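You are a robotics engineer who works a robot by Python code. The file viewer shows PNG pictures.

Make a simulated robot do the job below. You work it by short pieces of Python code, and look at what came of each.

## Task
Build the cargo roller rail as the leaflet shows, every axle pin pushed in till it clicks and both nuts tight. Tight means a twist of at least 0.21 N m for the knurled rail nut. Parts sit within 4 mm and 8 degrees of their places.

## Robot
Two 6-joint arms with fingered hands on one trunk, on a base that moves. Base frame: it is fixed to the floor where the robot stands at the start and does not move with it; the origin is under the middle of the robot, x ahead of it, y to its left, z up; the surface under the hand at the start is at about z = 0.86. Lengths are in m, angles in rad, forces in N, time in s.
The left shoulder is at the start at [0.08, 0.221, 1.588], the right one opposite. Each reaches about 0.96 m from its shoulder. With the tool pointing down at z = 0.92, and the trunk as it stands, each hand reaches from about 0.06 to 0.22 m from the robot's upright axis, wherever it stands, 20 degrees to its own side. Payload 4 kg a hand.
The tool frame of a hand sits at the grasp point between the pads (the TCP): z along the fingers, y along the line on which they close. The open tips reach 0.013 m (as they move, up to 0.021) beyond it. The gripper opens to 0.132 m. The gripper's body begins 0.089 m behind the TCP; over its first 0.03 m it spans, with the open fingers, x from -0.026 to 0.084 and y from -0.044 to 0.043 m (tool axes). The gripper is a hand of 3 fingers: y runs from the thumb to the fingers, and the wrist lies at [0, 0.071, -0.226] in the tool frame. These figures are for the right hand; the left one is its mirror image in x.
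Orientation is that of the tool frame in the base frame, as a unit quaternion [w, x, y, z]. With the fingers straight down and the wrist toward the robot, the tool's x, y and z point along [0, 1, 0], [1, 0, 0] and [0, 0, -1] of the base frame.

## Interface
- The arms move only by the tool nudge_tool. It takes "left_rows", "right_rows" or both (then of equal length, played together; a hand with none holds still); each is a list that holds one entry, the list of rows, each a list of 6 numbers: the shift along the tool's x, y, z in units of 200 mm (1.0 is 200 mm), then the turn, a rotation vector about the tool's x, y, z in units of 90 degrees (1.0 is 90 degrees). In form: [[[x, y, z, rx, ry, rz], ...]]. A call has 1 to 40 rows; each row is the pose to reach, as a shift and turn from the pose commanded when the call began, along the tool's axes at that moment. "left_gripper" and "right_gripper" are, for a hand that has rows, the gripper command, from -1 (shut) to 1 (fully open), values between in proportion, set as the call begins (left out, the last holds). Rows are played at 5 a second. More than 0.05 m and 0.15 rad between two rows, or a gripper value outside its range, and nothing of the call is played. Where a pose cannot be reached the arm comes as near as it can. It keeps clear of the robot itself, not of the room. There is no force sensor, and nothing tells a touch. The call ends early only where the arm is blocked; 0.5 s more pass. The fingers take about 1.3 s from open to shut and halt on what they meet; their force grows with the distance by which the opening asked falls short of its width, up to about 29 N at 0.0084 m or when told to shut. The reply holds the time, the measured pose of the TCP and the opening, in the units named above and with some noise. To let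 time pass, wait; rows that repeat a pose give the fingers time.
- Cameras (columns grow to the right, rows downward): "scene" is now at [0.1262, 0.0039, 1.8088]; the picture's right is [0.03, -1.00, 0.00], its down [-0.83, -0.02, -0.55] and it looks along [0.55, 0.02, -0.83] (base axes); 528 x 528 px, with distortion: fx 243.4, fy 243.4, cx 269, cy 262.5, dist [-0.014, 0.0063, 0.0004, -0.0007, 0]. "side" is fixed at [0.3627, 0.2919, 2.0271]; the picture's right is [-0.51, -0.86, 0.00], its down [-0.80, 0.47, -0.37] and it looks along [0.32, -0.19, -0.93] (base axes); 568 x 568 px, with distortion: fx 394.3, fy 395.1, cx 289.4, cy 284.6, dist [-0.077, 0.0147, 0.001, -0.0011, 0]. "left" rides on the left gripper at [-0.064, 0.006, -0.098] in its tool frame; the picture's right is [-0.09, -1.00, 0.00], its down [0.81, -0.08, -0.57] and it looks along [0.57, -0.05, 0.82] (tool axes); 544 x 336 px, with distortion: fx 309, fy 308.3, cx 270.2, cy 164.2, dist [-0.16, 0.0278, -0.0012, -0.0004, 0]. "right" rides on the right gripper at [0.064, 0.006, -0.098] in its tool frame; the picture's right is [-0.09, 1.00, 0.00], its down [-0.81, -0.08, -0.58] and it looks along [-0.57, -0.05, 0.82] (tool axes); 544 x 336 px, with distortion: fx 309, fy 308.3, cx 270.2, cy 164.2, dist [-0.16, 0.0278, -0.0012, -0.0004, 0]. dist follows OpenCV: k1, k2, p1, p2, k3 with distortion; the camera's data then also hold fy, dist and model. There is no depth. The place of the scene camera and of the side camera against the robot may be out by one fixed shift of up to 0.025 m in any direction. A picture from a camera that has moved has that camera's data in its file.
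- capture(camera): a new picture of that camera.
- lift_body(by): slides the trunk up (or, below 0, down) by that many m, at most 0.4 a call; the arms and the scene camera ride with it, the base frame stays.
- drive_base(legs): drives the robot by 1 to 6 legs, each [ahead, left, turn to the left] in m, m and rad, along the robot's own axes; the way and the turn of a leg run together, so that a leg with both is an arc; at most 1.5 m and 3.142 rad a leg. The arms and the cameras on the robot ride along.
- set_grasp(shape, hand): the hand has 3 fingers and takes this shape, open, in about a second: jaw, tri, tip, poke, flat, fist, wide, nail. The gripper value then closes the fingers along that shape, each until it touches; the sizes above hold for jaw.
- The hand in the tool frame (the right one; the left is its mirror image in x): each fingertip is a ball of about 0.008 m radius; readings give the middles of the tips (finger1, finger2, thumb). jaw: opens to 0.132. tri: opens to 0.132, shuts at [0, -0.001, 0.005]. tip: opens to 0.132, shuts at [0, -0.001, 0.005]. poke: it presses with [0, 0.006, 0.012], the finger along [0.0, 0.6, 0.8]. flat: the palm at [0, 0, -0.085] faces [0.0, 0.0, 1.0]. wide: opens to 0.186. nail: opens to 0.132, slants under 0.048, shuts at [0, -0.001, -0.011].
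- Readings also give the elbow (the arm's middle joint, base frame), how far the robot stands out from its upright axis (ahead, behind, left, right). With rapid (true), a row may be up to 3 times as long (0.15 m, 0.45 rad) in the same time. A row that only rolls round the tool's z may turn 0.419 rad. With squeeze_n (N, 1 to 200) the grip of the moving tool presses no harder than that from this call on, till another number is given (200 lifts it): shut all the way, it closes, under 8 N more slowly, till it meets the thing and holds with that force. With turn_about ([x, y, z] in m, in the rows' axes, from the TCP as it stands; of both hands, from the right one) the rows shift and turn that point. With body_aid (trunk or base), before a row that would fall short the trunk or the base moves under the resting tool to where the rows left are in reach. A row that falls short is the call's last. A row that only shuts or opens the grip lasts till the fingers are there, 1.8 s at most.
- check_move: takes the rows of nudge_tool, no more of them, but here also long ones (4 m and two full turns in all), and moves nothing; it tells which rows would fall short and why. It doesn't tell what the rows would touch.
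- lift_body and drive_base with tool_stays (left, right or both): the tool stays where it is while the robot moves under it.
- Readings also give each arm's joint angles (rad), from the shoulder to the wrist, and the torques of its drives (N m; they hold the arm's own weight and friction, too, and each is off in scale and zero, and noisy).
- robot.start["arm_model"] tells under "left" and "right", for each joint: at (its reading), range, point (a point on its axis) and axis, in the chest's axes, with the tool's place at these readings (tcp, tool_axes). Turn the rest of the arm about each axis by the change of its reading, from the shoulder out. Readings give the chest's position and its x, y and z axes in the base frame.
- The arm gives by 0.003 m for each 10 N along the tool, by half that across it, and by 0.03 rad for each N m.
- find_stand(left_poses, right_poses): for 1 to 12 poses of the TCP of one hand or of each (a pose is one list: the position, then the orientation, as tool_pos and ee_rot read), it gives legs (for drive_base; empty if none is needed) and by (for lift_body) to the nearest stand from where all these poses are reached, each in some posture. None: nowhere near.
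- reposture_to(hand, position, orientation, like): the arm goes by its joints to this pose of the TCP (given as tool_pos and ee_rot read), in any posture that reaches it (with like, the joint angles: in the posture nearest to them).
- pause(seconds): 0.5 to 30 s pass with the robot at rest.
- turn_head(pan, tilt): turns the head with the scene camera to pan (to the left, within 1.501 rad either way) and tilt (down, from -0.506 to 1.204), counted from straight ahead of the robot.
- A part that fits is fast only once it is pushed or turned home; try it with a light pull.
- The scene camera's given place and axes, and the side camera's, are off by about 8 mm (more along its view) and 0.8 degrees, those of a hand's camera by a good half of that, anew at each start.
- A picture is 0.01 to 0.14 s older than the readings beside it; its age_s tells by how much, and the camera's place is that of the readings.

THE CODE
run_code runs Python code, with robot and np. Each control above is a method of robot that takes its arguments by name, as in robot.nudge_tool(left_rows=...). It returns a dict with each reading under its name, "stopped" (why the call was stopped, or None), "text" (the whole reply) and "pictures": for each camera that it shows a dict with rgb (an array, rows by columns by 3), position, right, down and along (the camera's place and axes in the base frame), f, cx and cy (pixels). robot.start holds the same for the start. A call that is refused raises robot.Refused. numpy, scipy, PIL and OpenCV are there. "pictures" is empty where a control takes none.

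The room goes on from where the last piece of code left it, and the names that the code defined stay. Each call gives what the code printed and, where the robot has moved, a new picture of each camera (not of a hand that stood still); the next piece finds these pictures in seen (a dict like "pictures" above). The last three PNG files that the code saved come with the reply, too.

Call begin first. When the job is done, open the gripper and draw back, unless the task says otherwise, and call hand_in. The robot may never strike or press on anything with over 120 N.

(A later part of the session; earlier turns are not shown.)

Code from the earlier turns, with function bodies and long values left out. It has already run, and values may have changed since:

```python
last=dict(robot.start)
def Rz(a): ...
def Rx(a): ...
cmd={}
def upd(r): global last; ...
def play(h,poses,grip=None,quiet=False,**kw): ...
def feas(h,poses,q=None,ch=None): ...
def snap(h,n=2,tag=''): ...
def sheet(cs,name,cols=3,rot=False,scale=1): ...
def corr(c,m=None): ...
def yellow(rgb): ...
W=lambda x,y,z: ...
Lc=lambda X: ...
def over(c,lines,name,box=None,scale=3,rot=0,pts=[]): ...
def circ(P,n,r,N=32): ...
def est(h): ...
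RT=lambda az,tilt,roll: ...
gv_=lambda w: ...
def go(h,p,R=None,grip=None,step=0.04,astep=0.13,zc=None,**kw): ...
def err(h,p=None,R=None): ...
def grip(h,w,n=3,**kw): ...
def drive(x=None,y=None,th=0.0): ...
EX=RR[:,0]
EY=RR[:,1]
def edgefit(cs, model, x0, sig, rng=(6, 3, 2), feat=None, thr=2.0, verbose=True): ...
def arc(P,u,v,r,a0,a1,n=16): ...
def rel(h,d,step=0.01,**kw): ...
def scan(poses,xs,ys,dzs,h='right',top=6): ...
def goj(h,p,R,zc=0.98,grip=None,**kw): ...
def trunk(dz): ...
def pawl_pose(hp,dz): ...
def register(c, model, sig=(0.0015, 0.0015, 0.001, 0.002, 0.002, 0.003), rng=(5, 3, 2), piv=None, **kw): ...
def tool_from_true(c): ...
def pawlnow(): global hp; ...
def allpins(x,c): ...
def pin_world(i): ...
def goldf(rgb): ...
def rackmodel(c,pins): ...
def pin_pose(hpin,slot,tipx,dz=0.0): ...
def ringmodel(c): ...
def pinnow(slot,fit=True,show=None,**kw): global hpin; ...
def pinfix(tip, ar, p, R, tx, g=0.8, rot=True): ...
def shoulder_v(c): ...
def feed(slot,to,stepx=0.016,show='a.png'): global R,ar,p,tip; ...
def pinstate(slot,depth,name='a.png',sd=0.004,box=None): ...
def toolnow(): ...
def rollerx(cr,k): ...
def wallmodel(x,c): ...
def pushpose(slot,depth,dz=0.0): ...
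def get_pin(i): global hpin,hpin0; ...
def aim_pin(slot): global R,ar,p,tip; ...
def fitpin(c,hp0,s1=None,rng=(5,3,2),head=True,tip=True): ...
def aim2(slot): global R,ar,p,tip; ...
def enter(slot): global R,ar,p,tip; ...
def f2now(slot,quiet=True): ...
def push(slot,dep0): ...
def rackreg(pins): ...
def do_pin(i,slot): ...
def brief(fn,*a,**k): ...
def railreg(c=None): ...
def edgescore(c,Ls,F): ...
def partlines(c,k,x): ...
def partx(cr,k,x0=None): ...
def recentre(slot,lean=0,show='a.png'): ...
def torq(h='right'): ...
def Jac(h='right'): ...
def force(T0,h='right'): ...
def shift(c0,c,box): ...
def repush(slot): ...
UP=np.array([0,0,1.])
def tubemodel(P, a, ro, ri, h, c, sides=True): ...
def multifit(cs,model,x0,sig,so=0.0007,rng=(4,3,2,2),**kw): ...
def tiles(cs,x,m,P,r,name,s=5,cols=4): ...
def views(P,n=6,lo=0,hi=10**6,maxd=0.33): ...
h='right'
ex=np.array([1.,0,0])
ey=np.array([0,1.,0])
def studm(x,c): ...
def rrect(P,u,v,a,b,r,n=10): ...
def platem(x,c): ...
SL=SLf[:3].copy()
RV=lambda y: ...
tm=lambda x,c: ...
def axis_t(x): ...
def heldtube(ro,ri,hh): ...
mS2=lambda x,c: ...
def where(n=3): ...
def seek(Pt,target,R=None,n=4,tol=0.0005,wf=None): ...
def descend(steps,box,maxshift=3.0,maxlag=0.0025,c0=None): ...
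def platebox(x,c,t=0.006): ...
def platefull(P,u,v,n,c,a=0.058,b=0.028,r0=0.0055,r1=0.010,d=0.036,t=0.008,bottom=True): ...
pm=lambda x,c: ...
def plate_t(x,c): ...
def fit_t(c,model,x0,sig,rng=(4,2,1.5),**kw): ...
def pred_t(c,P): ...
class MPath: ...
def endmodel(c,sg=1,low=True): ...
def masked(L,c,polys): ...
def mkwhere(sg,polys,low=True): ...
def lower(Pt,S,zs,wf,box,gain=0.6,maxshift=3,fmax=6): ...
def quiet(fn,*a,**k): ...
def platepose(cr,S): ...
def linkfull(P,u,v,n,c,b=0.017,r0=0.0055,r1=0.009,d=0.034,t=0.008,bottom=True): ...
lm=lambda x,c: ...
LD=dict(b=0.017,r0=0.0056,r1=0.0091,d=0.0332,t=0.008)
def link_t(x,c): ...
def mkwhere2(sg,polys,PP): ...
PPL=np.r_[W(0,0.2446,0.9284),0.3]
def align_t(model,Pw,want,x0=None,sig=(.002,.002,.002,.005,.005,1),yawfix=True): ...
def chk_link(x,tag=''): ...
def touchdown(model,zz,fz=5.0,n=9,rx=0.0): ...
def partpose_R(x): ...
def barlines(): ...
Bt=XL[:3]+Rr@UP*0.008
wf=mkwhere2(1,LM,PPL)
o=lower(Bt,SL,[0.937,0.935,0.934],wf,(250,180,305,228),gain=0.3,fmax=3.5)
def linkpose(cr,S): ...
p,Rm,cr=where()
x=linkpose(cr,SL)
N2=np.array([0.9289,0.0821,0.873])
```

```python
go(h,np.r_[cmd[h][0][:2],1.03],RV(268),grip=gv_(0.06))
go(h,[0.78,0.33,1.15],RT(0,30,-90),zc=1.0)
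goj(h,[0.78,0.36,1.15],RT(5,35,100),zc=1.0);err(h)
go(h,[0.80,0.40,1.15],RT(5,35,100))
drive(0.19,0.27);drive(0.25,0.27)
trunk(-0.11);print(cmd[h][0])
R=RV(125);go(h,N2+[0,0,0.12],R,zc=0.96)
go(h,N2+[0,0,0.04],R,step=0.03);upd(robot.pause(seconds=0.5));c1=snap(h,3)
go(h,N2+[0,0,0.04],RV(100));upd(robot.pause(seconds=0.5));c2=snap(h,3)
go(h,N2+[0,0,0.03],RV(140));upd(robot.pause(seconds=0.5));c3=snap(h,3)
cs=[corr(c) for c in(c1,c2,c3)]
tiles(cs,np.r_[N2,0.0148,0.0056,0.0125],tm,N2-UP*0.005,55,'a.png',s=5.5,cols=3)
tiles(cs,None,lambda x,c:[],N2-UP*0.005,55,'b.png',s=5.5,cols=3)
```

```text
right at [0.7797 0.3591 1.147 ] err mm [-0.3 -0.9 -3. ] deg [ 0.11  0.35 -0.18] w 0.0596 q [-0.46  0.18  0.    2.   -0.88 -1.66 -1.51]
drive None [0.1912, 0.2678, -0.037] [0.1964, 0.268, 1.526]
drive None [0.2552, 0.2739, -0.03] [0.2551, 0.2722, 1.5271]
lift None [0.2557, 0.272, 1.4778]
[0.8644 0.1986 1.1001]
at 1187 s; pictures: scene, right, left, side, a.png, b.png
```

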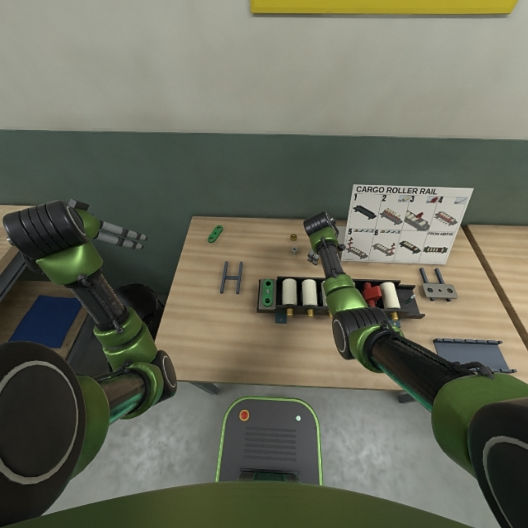

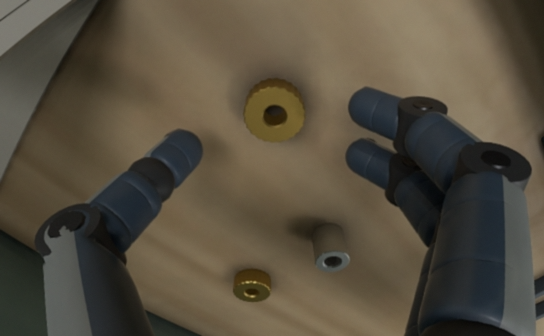

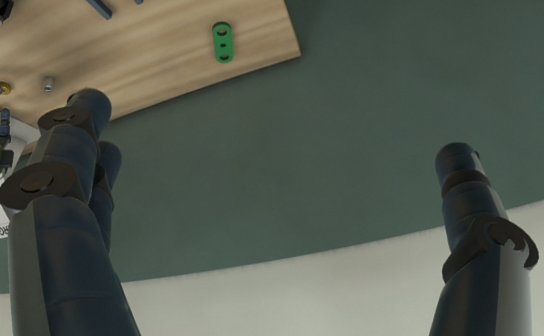

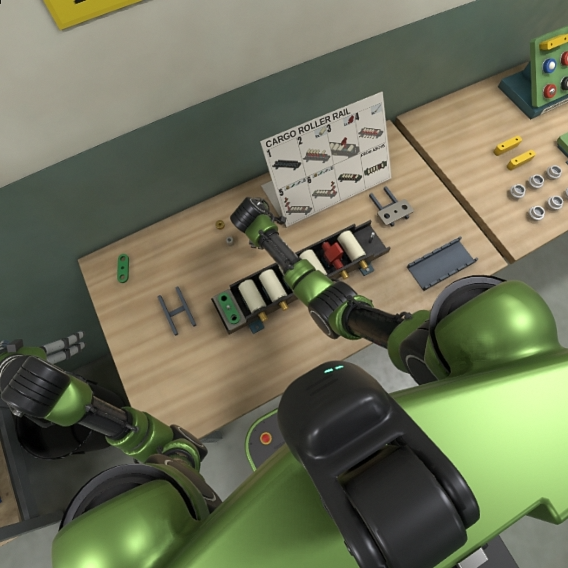

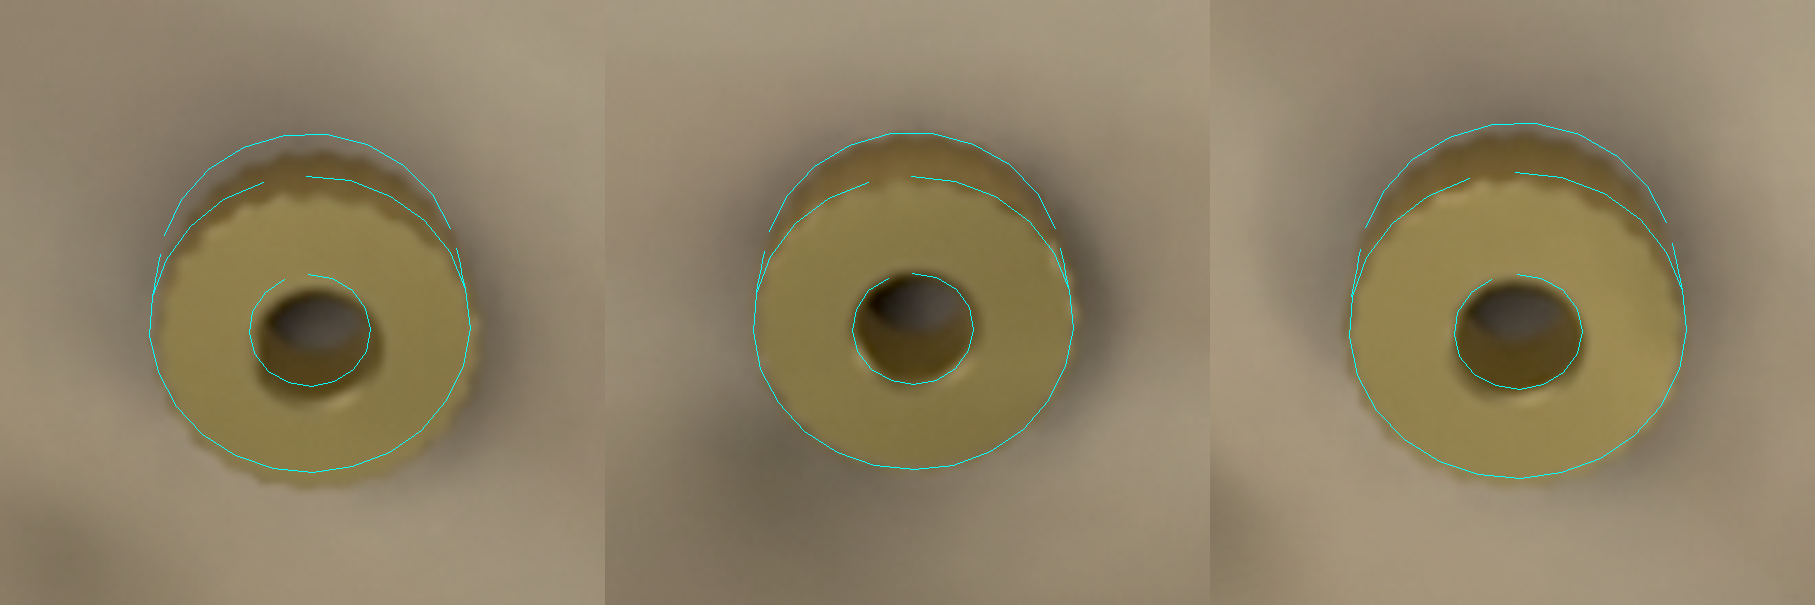

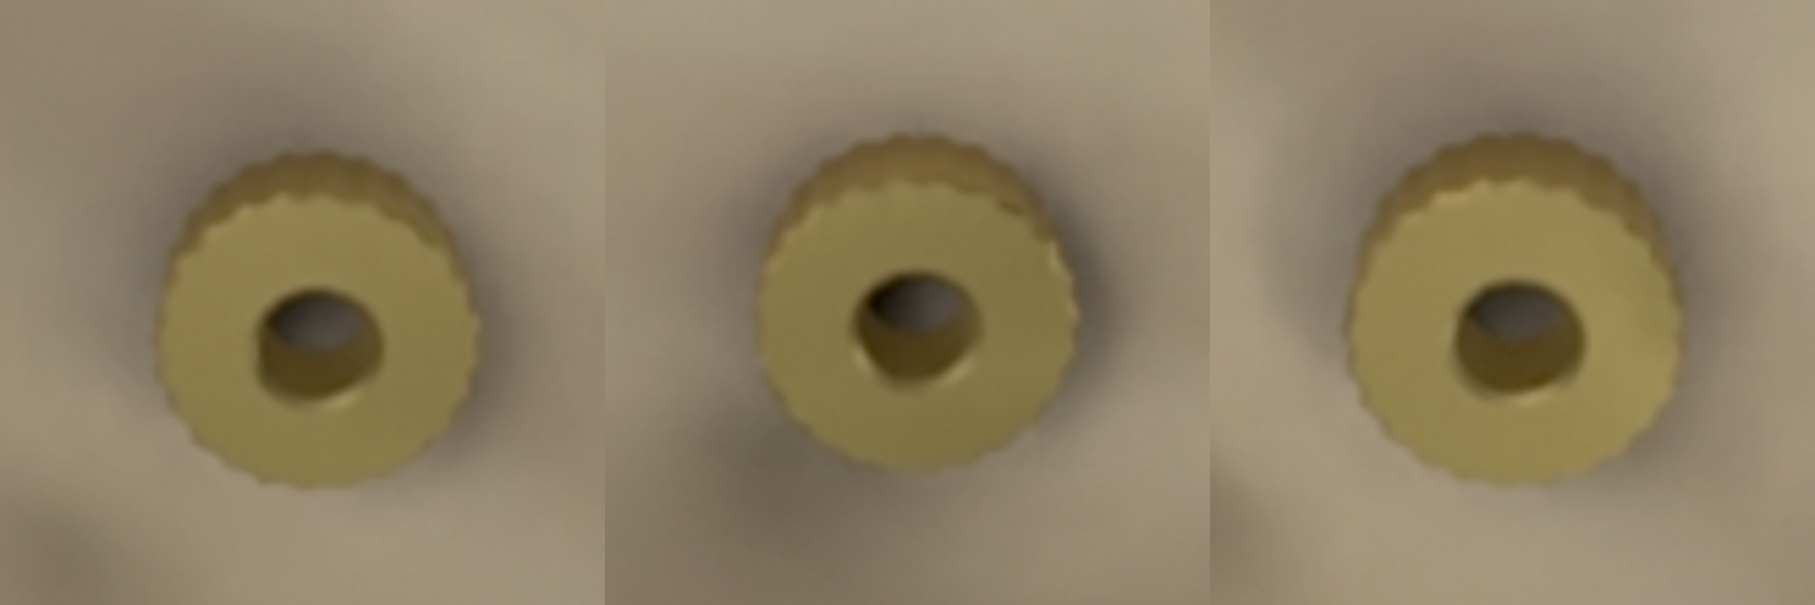

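```python
xs,m=multifit(cs,tm,np.r_[N2+[0.0005,0.0008,0],0.0148,0.0057,0.0125],[.001,.001,.001,.001,.001,.002],rng=(4,2,1.5),feat=yellow);print(np.round(xs,4))
xs,m=multifit(cs,tm,xs[:6],[.001,.001,.001,.001,.001,.002],rng=(4,2,1.5));print(np.round(xs,4))
tiles(cs,xs,m,N2-UP*0.005,55,'a.png',s=5.5,cols=3)
ND=(xs[3],xs[4],xs[5]);N2=xs[:3].copy()
def nut_t(x,c):
    a=np.array([x[4],-x[3],1.]);a=-a/np.linalg.norm(a);return tubemodel(x[:3],a,*ND,c)
R=RV(125);go(h,N2+[0,0,0.018],R,grip=gv_(0.044));grip(h,0.044,2)
x=align_t(nut_t,N2,[0,0.0015,0.004],sig=(.002,.002,.0007,.002,.002,1),yawfix=False)
x=align_t(nut_t,N2,[0,0.0015,0.003],sig=(.002,.002,.0007,.002,.002,1),yawfix=False)
upd(robot.pause(seconds=0.5));T0=torq()
for i in range(6):
    F=force(T0);print(np.round(F,1),est(h)[0])
    if F[2]<-2.5: break
    rel(h,[0,0,-0.001])
c=snap(h,2);x,tc=fit_t(c,nut_t,np.r_[0,0.0015,0.001,0,0,0],[.002,.002,.0005,.002,.002,1]);print(np.round(x,4))
over(tc,nut_t(x,tc),'b.png',(170,70,390,220),6)
```

```text
fit n 193 med px 0.24 inl 0.84
[ 0.9295  0.0827  0.8729  0.0147  0.0055  0.0111  0.0003  0.0005  0.0005 -0.0006 -0.0004 -0.0001  0.0002 -0.0002 -0.0003]
fit n 194 med px 0.39 inl 0.66
[ 0.9296  0.0827  0.8729  0.0146  0.0059  0.0137  0.0002  0.0005  0.001  -0.0006 -0.0002 -0.0002  0.0002 -0.0002 -0.0001]
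fit n 62 med px 0.38 inl 0.73
[ 0.0002  0.0002  0.0186 -0.0002 -0.0003  0.    ]
fit n 64 med px 0.40 inl 0.66
[ 0.0003  0.0007  0.0044 -0.     -0.      0.    ]
[0. 0. 0.] [0.931  0.0815 0.876 ]
[ 0.4 -0.3 -0.7] [0.9317 0.0807 0.8754]
[-0.7  0.4 -0.7] [0.9312 0.0812 0.8752]
[ 1.2 -0.3 -4.4] [0.9315 0.081  0.875 ]
fit n 64 med px 0.38 inl 0.66
[ 0.      0.0015  0.0013 -0.0002  0.0002  0.    ]
at 1194 s; pictures: scene, right, side, a.png, b.png
```

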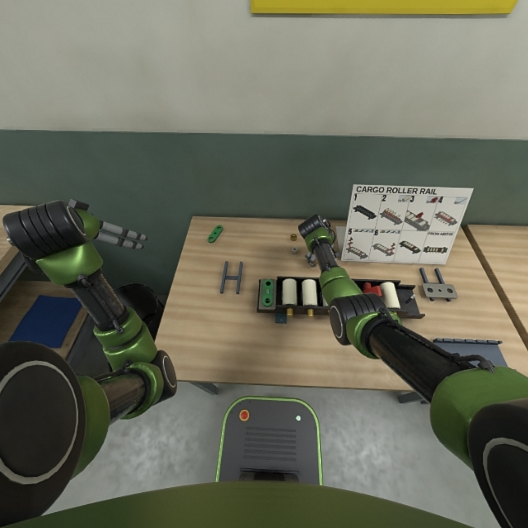

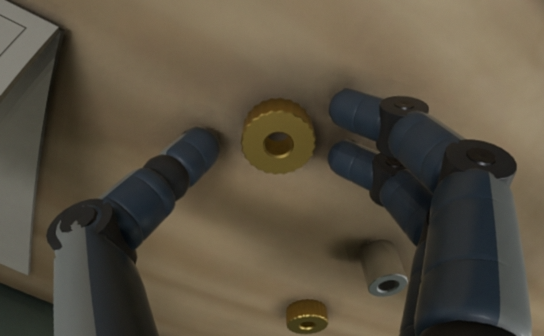

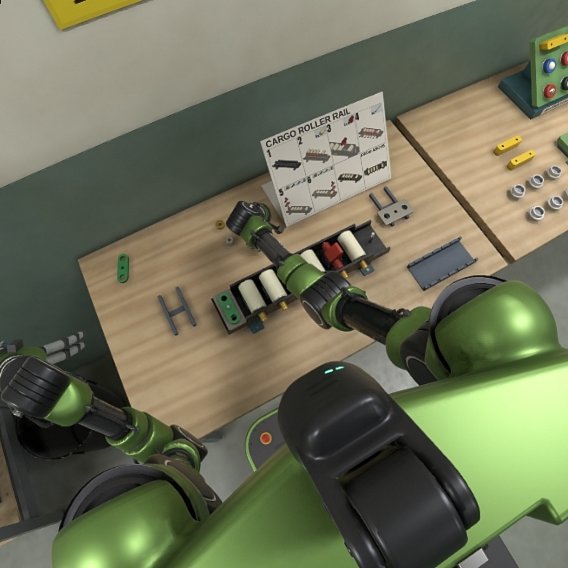

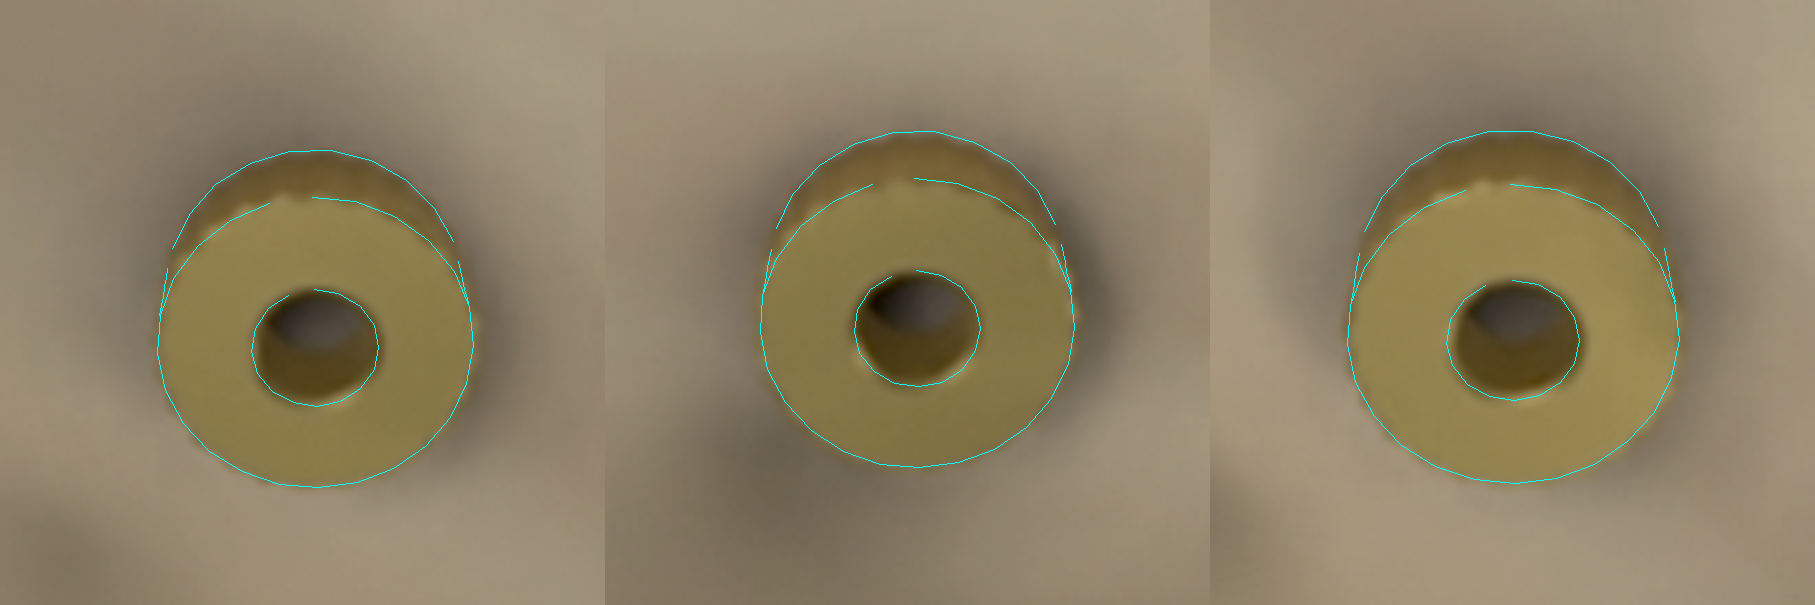

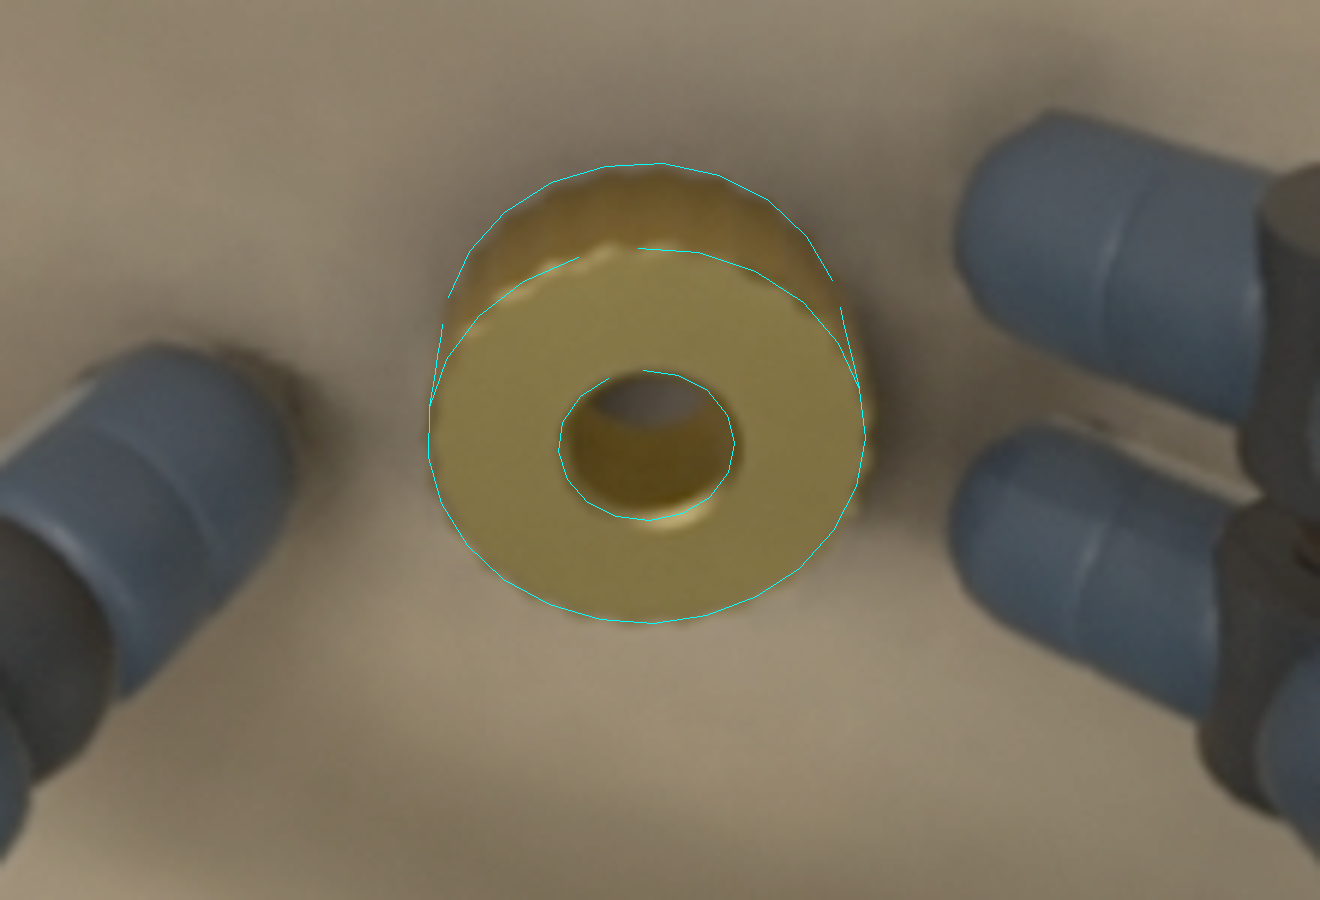

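```python
ND=(0.0147,0.0057,0.012)
TX=Rx(-2.3)
go(h,cmd[h][0]+[0,0,-0.0003],cmd[h][1]@TX);upd(robot.pause(seconds=0.5));print(force(T0))
def chk_nut(x,tag='',tilt=0.03,show=None):
    c=snap(h,3);x0=np.array(x,float);x,tc=fit_t(c,nut_t,x0,[.002,.002,.0007,tilt,tilt,1],verbose=False,rng=(3,2,1.5));print(tag,np.round(x[:5],4),np.round(np.array(last['right_fingertips'])*1000,1).tolist(),last['right_grip_width'])
    if show: over(tc,nut_t(x,tc),show,(200,80,360,200),8)
    return x
print(grip(h,0.0,6,squeeze_n=6));print(grip(h,0.0,3,squeeze_n=14));x=chk_nut([0,0.0015,0.001,0.04,0,0],'closed',0.01)
rel(h,[0,0,0.008],step=0.004);x=chk_nut(x,'lifted')
p0=cmd[h][0].copy();R0=cmd[h][1].copy()
for k in range(2):
    go(h,p0+[-0.04,0.02,0],R0@Rz(12),step=0.02);x=chk_nut(x,'a')
    go(h,p0,R0,step=0.02);x=chk_nut(x,'b',show='a.png')
```

```text
[-0.9986  1.4942 -5.569 ]
0.025
0.025
closed [ 0.0003 -0.0004  0.0007  0.0421 -0.0332] [[12.5, 15.6, 4.8], [-11.7, 16.5, 5.0], [0.6, -21.3, 3.1]] 0.025
lifted [ 0.0001 -0.0003  0.0012  0.0755  0.0162] [[12.5, 15.6, 4.8], [-11.7, 16.5, 5.0], [0.6, -21.3, 3.1]] 0.0245
a [-0.     -0.0004  0.0011  0.0517  0.0032] [[12.5, 15.6, 4.8], [-11.7, 16.5, 5.0], [0.6, -21.3, 3.1]] 0.0245
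b [ 0.0001 -0.0002  0.0012  0.0575  0.0096] [[12.5, 15.6, 4.8], [-11.7, 16.5, 5.0], [0.6, -21.3, 3.1]] 0.0244
a [-0.     -0.0004  0.0013  0.0561  0.0003] [[12.5, 15.6, 4.8], [-11.7, 16.5, 5.0], [0.6, -21.3, 3.1]] 0.0244
b [ 0.0001 -0.0009  0.0015  0.0467 -0.0187] [[12.5, 15.6, 4.8], [-11.8, 15.9, 3.5], [-0.3, -21.5, 4.0]] 0.0236
at 1203 s; pictures: scene, right, side, a.png
```

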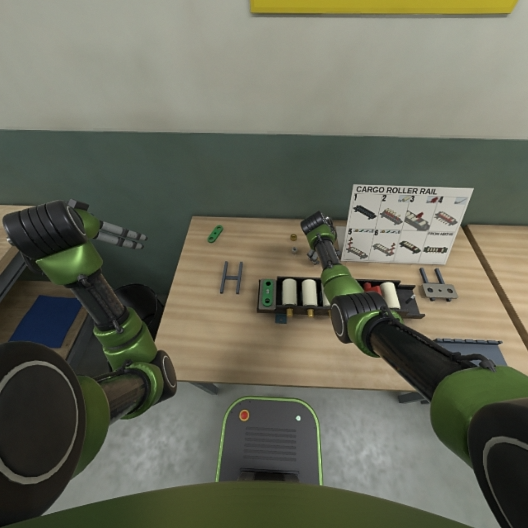

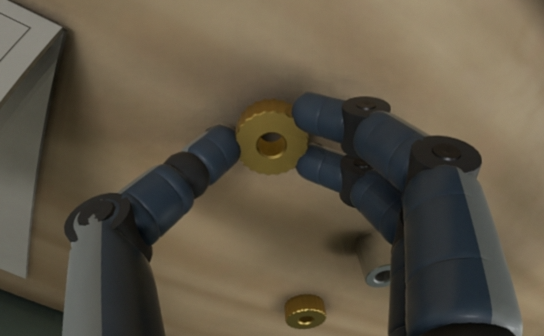

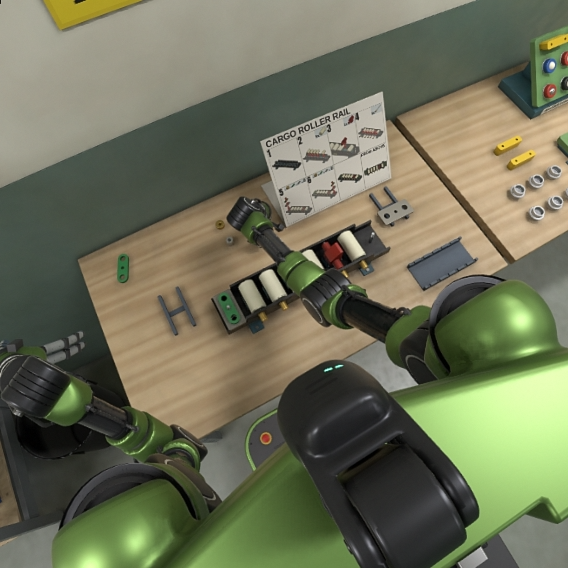

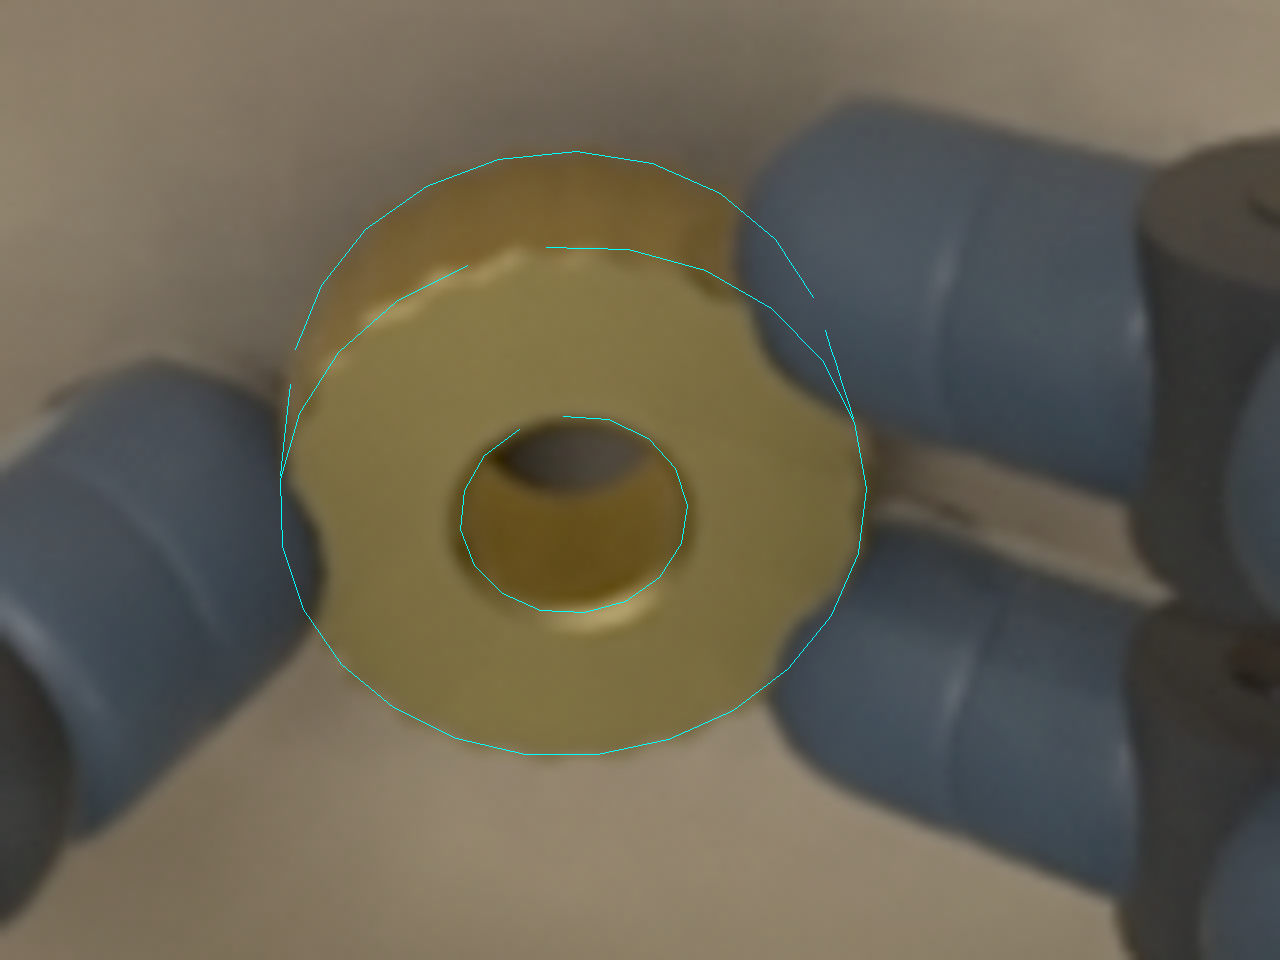

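```python
go(h,np.r_[cmd[h][0][:2],1.0],step=0.012);x=chk_nut(x,'up');assert x[2]<0.0028
go(h,[0.87,0.16,1.0],RV(140)@TX,step=0.015);x=chk_nut(x,'mid');assert x[2]<0.0028
trunk(-0.03);drive(0.14,0.40);x=chk_nut(x,'driven');assert x[2]<0.003
R=RV(165)@TX
go(h,np.r_[SL[:2],1.04],R,step=0.015,astep=0.08);go(h,np.r_[SL[:2],1.0],R,step=0.015);upd(robot.pause(seconds=0.5));x=chk_nut(x,'over',show='a.png');err(h)
```

```text
up [-0.0001 -0.0014  0.0014 -0.0086  0.0129] [[12.5, 15.6, 4.8], [-11.8, 15.9, 3.5], [-0.3, -21.5, 4.0]] 0.0236
mid [-0.0001 -0.0005  0.0012  0.0571  0.0116] [[12.5, 15.6, 4.8], [-11.8, 15.9, 3.5], [-0.3, -21.5, 4.0]] 0.0236
lift None [0.2574, 0.2729, 1.5567]
drive None [0.1398, 0.4, -0.033] [0.1446, 0.4012, 1.5576]
driven [ 0.     -0.0001  0.0014  0.0647  0.0035] [[12.5, 15.6, 4.8], [-12.1, 16.2, 4.6], [0.0, -20.6, 3.0]] 0.0236
over [ 0.     -0.0003  0.0014  0.0607 -0.0381] [[12.5, 15.6, 4.8], [-12.5, 16.2, 4.1], [0.1, -21.5, 2.9]] 0.0239
right at [0.7465 0.2835 0.9992] err mm [-0.6  1.1 -0.8] deg [0.03 0.09 0.2 ] w 0.0239 q [-0.28  0.29  0.    1.45 -0.33 -1.17 -2.59]
at 1216 s; pictures: scene, right, left, side, a.png
```

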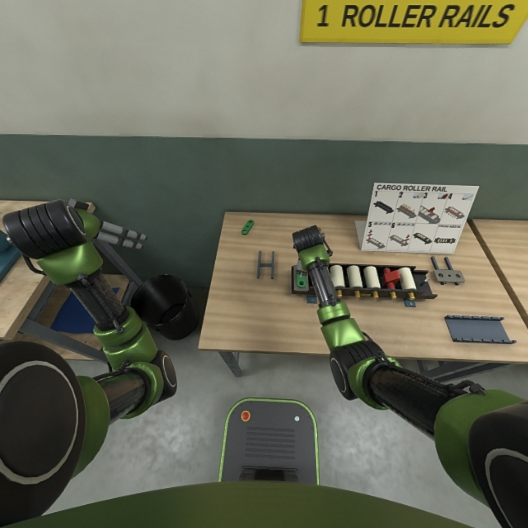

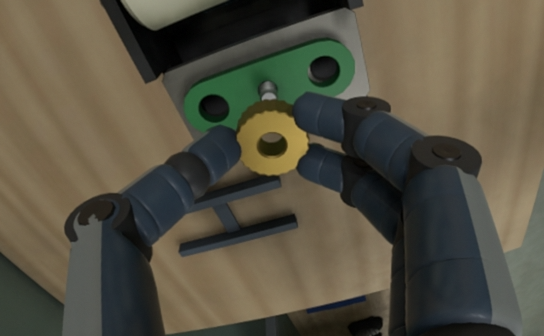

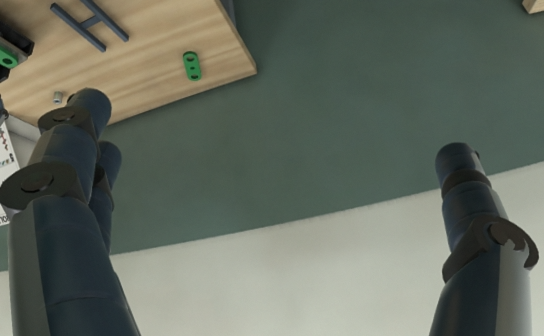

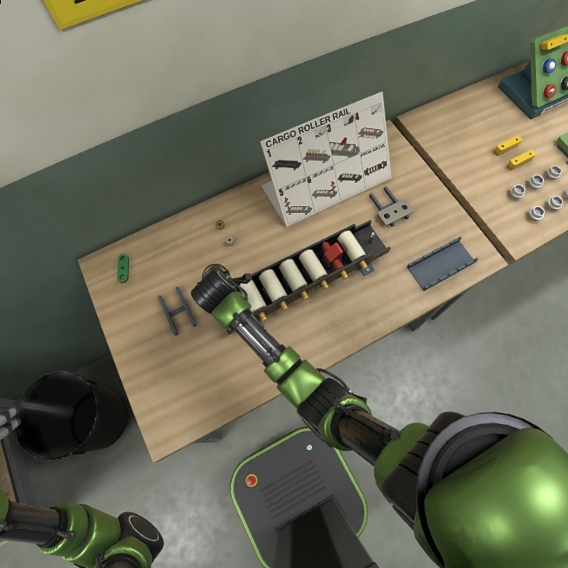

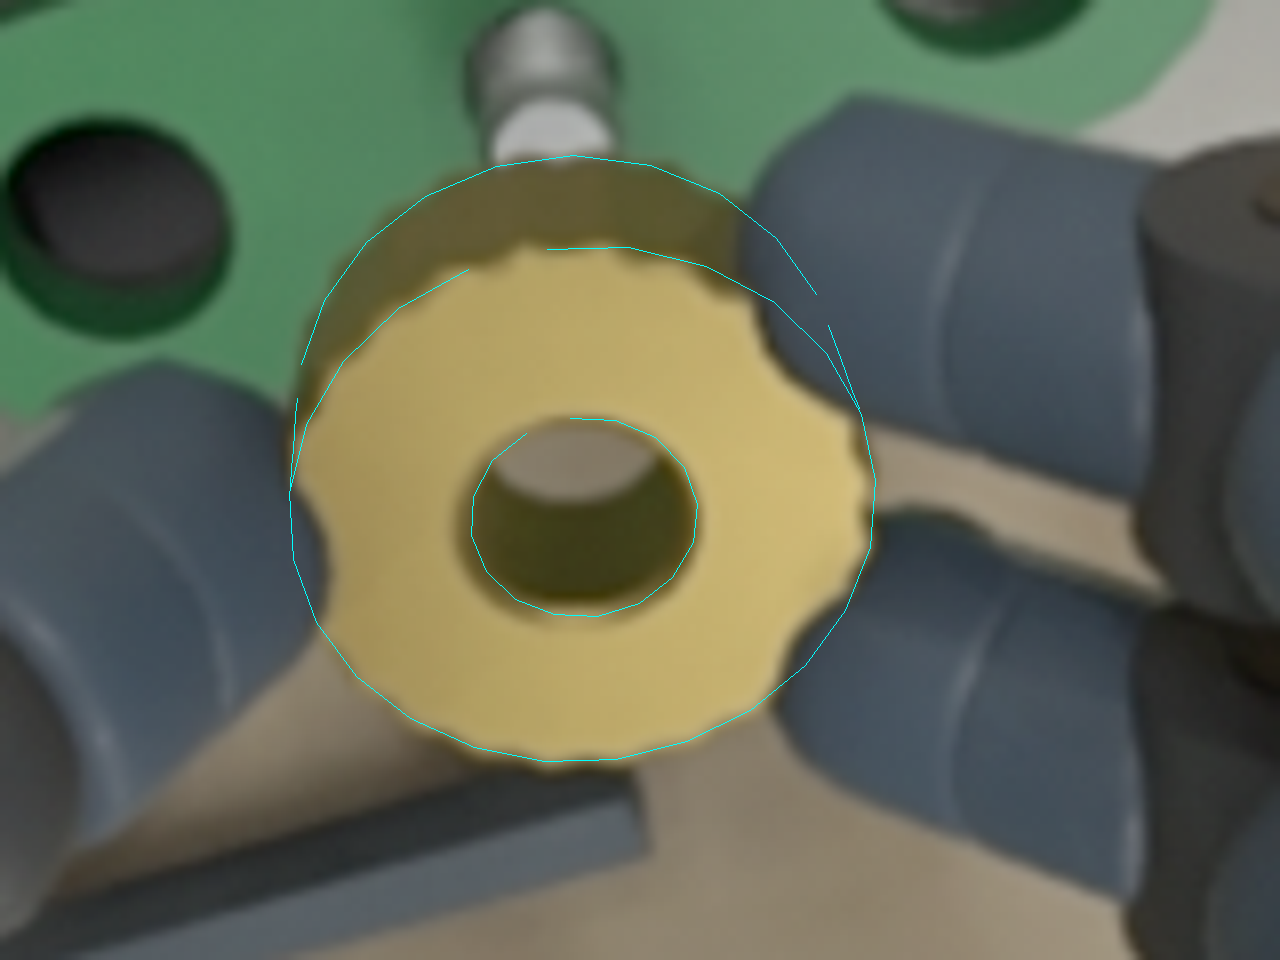

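```python
NM=[MPath(np.array([(228,120),(245,92),(290,92),(300,85),(395,92),(490,135),(530,336),(385,336),(385,235),(300,190),(240,185),(205,215),(165,250),(170,336),(55,336),(58,205),(200,118)]))]
def mkwhere3(sg,polys,PP,LP):
    def mdl(cc):
        L=endmodel(cc,sg,False)+platefull(PP[:3],Rz(PP[3])@EX,Rz(PP[3])@EY,UP,cc,bottom=False)[3:]
        return masked(L,cc,polys)
    def lmdl(x,cc): return linkfull(x[:3],Rz(x[3])@EX,Rz(x[3])@EY,UP,cc,bottom=False,**LD)[1:]
    def wf(n=2):
        c=snap('right',n);cr=register(corr(c),mdl,sig=(.0015,.0015,.0007,.001,.001,.002),rng=(4,2,2),verbose=False);p,R=tool_from_true(cr);return p,R,cr
    def ly(cr):
        base=masked(lmdl(LP,cr),cr,polys);P0=LP[:3].copy()
        x=edgefit([cr],lambda x,c:[P0+(L-P0)@Rz(x[3]).T+x[:3] for L in base],[0,0,0,0],[.0007,.0007,.0003,4],rng=(5,3,2),verbose=False);LP[3]+=x[3];return round(LP[3],2)
    wf.mdl=mdl;wf.ly=ly;wf.lmdl=lambda c:masked(lmdl(LP,c),c,polys)
    return wf
LPL=np.r_[W(0.0004,0.2444,0.9362),0.0]
wf=mkwhere3(1,NM,PPL,LPL)
Bt=np.array([0,-0.0010,0.0134])
p,Rm,cr=seek(Bt,SL+UP*0.015,R,wf=wf,n=2)
p,Rm,cr=seek(Bt,SL+UP*0.004,R,wf=wf,n=4);print(wf.ly(cr))
over(cr,wf.mdl(cr)+wf.lmdl(cr)+[circ(SL,UP,0.004)],'a.png',None,3)
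o=lower(Bt,SL,[0.953,0.9515,0.950,0.9485,0.947,0.9455,0.944,0.9425,0.941,0.9395,0.938],wf,(252,128,292,162),gain=0.5,fmax=3,maxshift=1.5)
sheet([dict(rgb=c['rgb'][90:190,220:330]) for c in o],'b.png',cols=4,scale=4)
```

```text
reg mm [-0.2  1.6 -0.5] deg [-0.   -0.01  0.03]
 seek err mm [  0.    0.6 -20.6] deg [-0.03 -0.09 -0.17]
 reg mm [2.1 1.7 0.4] deg [-0.01 -0.01 -0.02]
 seek err mm [-0.7 -0.5  0.7] deg [-0.03 -0.04 -0.17]
 reg mm [2.1 1.7 0.4] deg [-0.01 -0.01 -0.03]
 seek err mm [ -0.6  -0.5 -10.3] deg [-0.03 -0.04 -0.17]
 reg mm [-0.2  0.1 -0.1] deg [-0.   -0.01 -0.13]
 seek err mm [-0.3 -0.3  0.1] deg [ 0.02 -0.17  0.28]
0.17
want z 0.9530 is 0.9543 off [0.3 0.2] shift [0.01 0.  ] F [ 0.9 -0.2 -1.2] w 0.0237
want z 0.9515 is 0.9524 off [ 0.4 -0.4] shift [-0.   -0.02] F [ 0.7 -0.1 -0.9] w 0.0237
want z 0.9500 is 0.9505 off [-0.3  0.1] shift [-0.   -0.04] F [ 0.8 -0.3 -1.3] w 0.0237
want z 0.9485 is 0.9491 off [-0.   0.4] shift [-0.   -0.05] F [ 0.6 -0.2 -0.8] w 0.0237
want z 0.9470 is 0.9479 off [-0.4 -0.3] shift [ 0.02 -0.04] F [ 0.5  0.1 -0.3] w 0.0237
want z 0.9455 is 0.9459 off [-0.1 -0.6] shift [0.12 0.28] F [ 1.6 -0.7 -1.2] w 0.0237
want z 0.9440 is 0.9447 off [-0.1 -0.4] shift [0.88 0.34] F [ 0.4 -0.1  0.3] w 0.0235
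want z 0.9425 is 0.9440 off [-0.  -0.2] shift [1.12 0.53] F [ 1.2  1.1 -3.3] w 0.0235
halt
at 1225 s; pictures: scene, right, side, a.png, b.png
```

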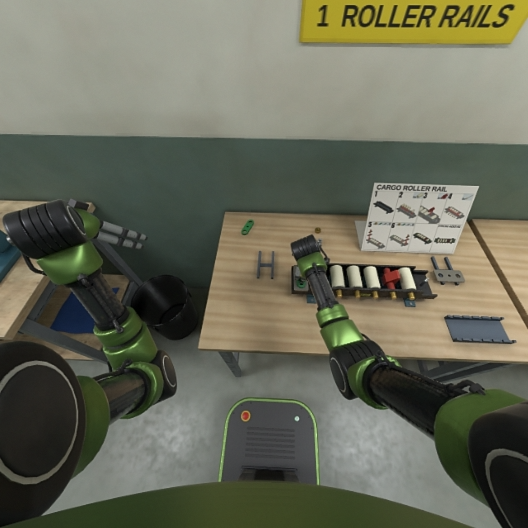

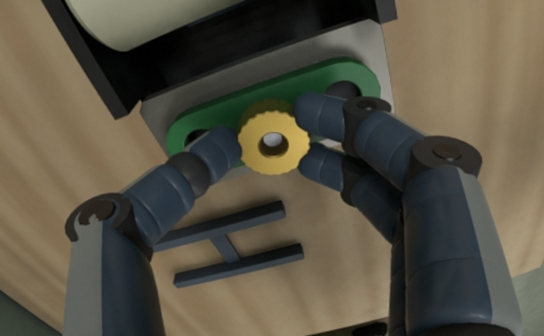

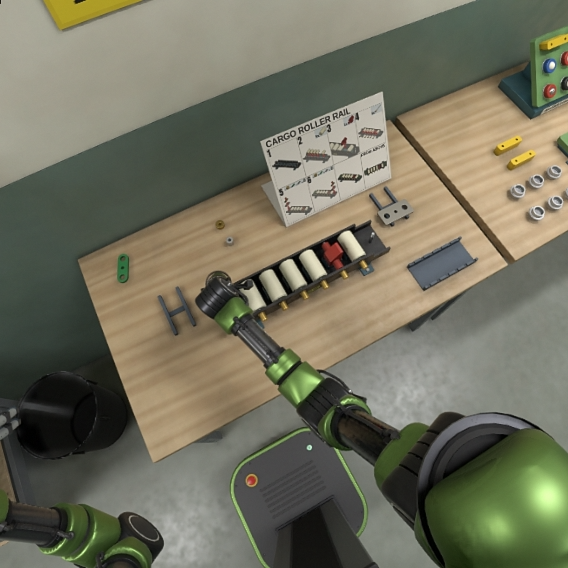

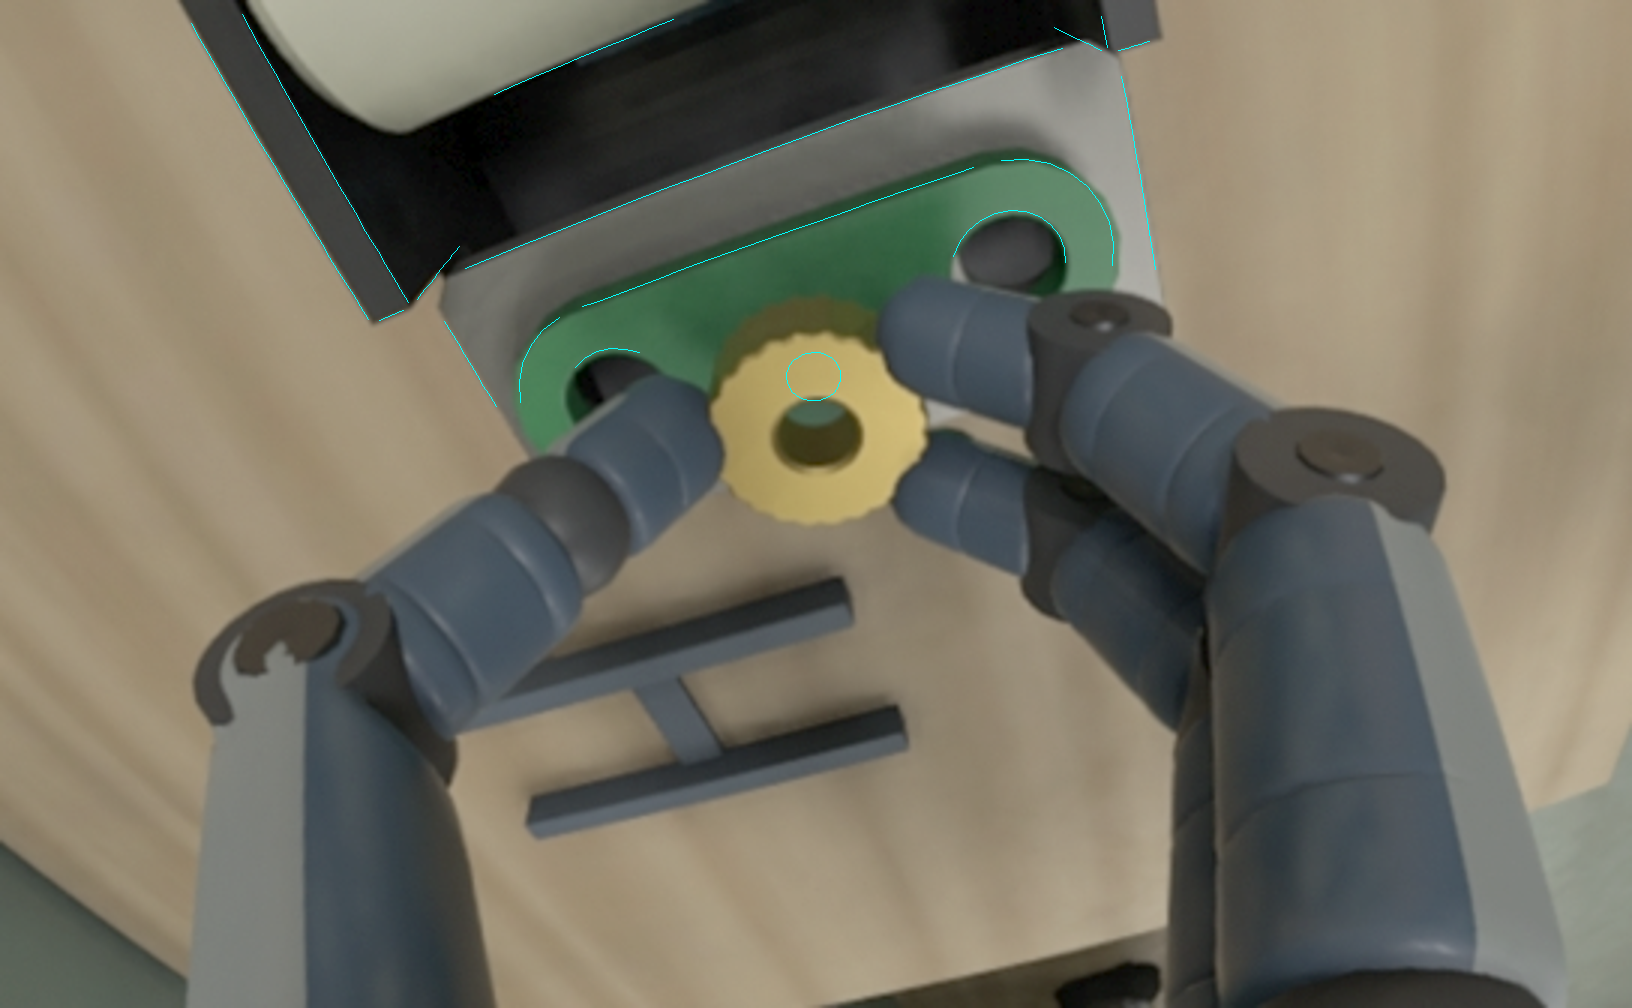

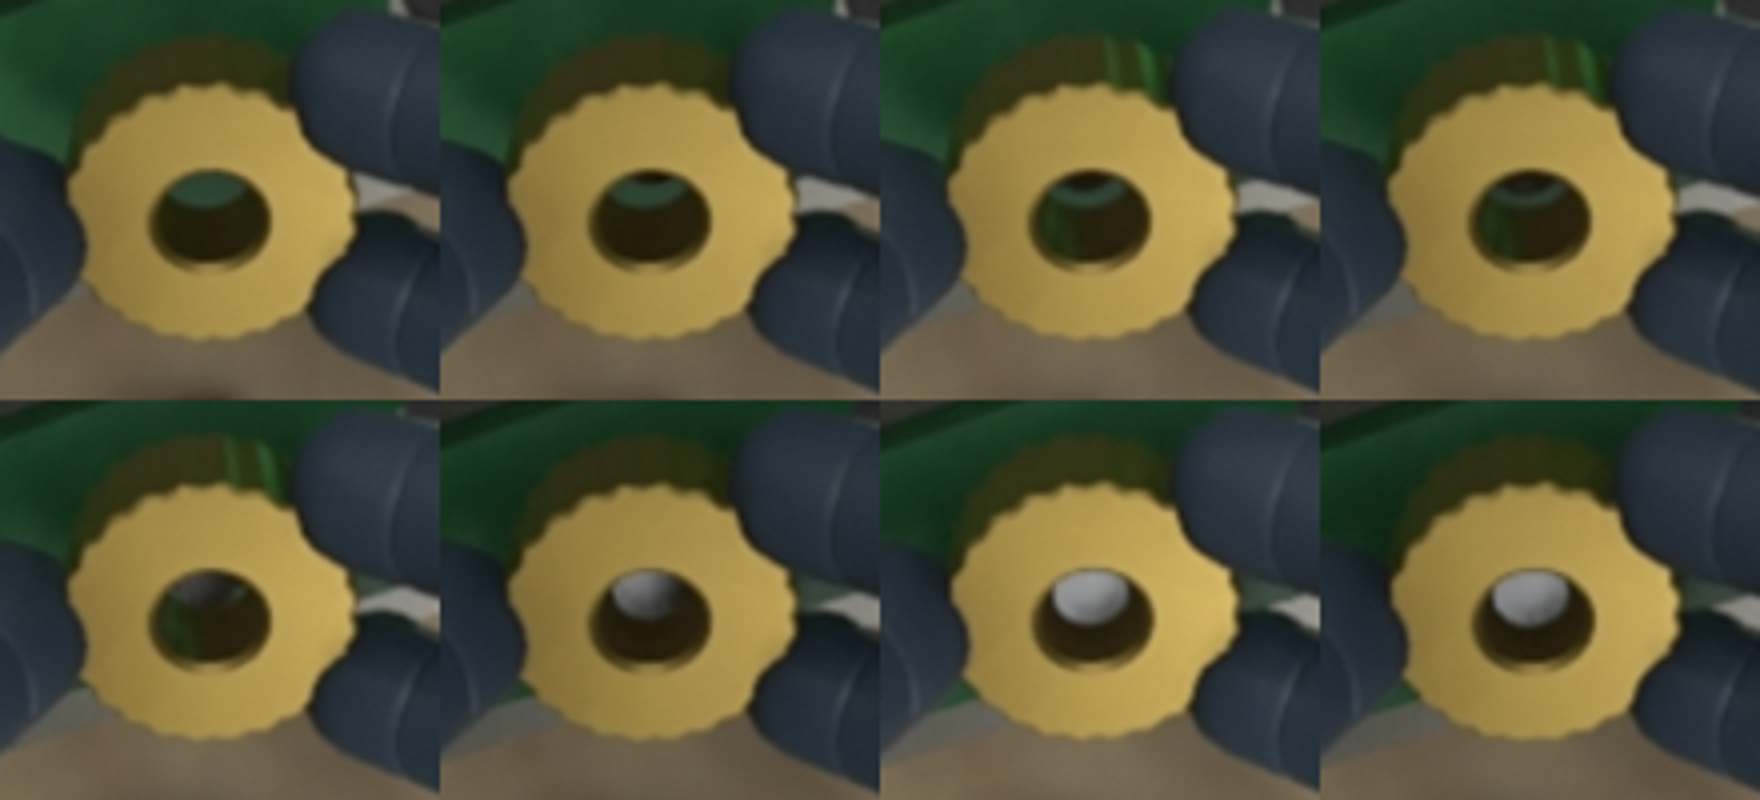

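```python
def turn(deg,dz=0.0,Pt=None,astep=6.0,dxy=(0,0),**kw):
    Pt=Bt if Pt is None else Pt;p0,R0=cmd[h];C=p0+R0@Pt;n=int(np.ceil(abs(deg)/astep));ps=[]
    for i in range(1,n+1):
        Rn=Rz(deg*i/n)@R0;ps.append((C+np.r_[dxy,dz]*i/n-Rn@Pt,Rn))
    me,mm,q=feas(h,ps)
    if me>0.002: raise Exception('not feasible')
    if not play(h,ps,quiet=True,**kw): raise Exception('stopped')
def yawof(R): return np.degrees(np.arctan2(R[1,1],R[0,1]))%360
def nutstate(tag='',T0=None):
    p,Rm,cr=quiet(wf);B=p+Rm@Bt;tq=last['right_joint torques']
    xn=edgefit([cr],lambda x,c:masked([arc(x[:3],ex,ey,ND[0],0,352,46),arc(x[:3],ex,ey,ND[1]+0.0002,0,345,24)],c,NF),np.r_[SL[:2],B[2]+0.012 if wf.nz is None else wf.nz],[.0001,.0001,.003],rng=(4,2,2),verbose=False,feat=yellow);wf.nz=xn[2]
    print(tag,'yaw %.1f (cmd %.1f)'%(yawof(Rm),yawof(cmd[h][1])),'off',np.round((B-SL)[:2]*1000,1),'gripz %.4f'%(B[2]+0.012),'nut top %.4f'%xn[2],'link',wf.ly(cr),'tq7',tq[6],'w',last['right_grip_width'],'' if T0 is None else np.round(force(T0),1))
    return B,cr
NF=[MPath(np.array([(288,85),(330,85),(330,135),(292,125)])),MPath(np.array([(295,142),(330,135),(330,190),(293,175)])),MPath(np.array([(200,125),(245,125),(247,170),(200,180)]))]
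wf.nz=None
B,cr=nutstate('start');o=[cr]
for k in range(3):
    turn(-28,-0.0003);B,cr=nutstate('t');o.append(cr)
sheet(o,'a.png',cols=2,scale=1.7)
```

```text
Traceback (most recent call last):
  File "code149", line 17, in <module>
    B,cr=nutstate('start');o=[cr]
         ~~~~~~~~^^^^^^^^^
  File "code149", line 12, in nutstate
    xn=edgefit([cr],lambda x,c:masked([arc(x[:3],ex,ey,ND[0],0,352,46),arc(x[:3],ex,ey,ND[1]+0.0002,0,345,24)],c,NF),np.r_[SL[:2],B[2]+0.012 if wf.nz is None else wf.nz],[.0001,.0001,.003],rng=(4,2,2),verbose=False,feat=yellow);wf.nz=xn[2]
  File "code28", line 20, in edgefit
    o=least_squares(res,(x-x0)/sig,loss='cauchy',f_scale=0.5 if r<4 else 1.0);x=x0+o.x*sig
  File "code28", line 18, in res
    uv=proj(c,np.vstack(model(xx,c)));out.append(((uv-q)*n).sum(1)[ok])
                                                   ~~^~
ValueError: operands could not be broadcast together with shapes (45,2) (48,2)
at 1225 s; pictures: none, as the robot has not moved
```

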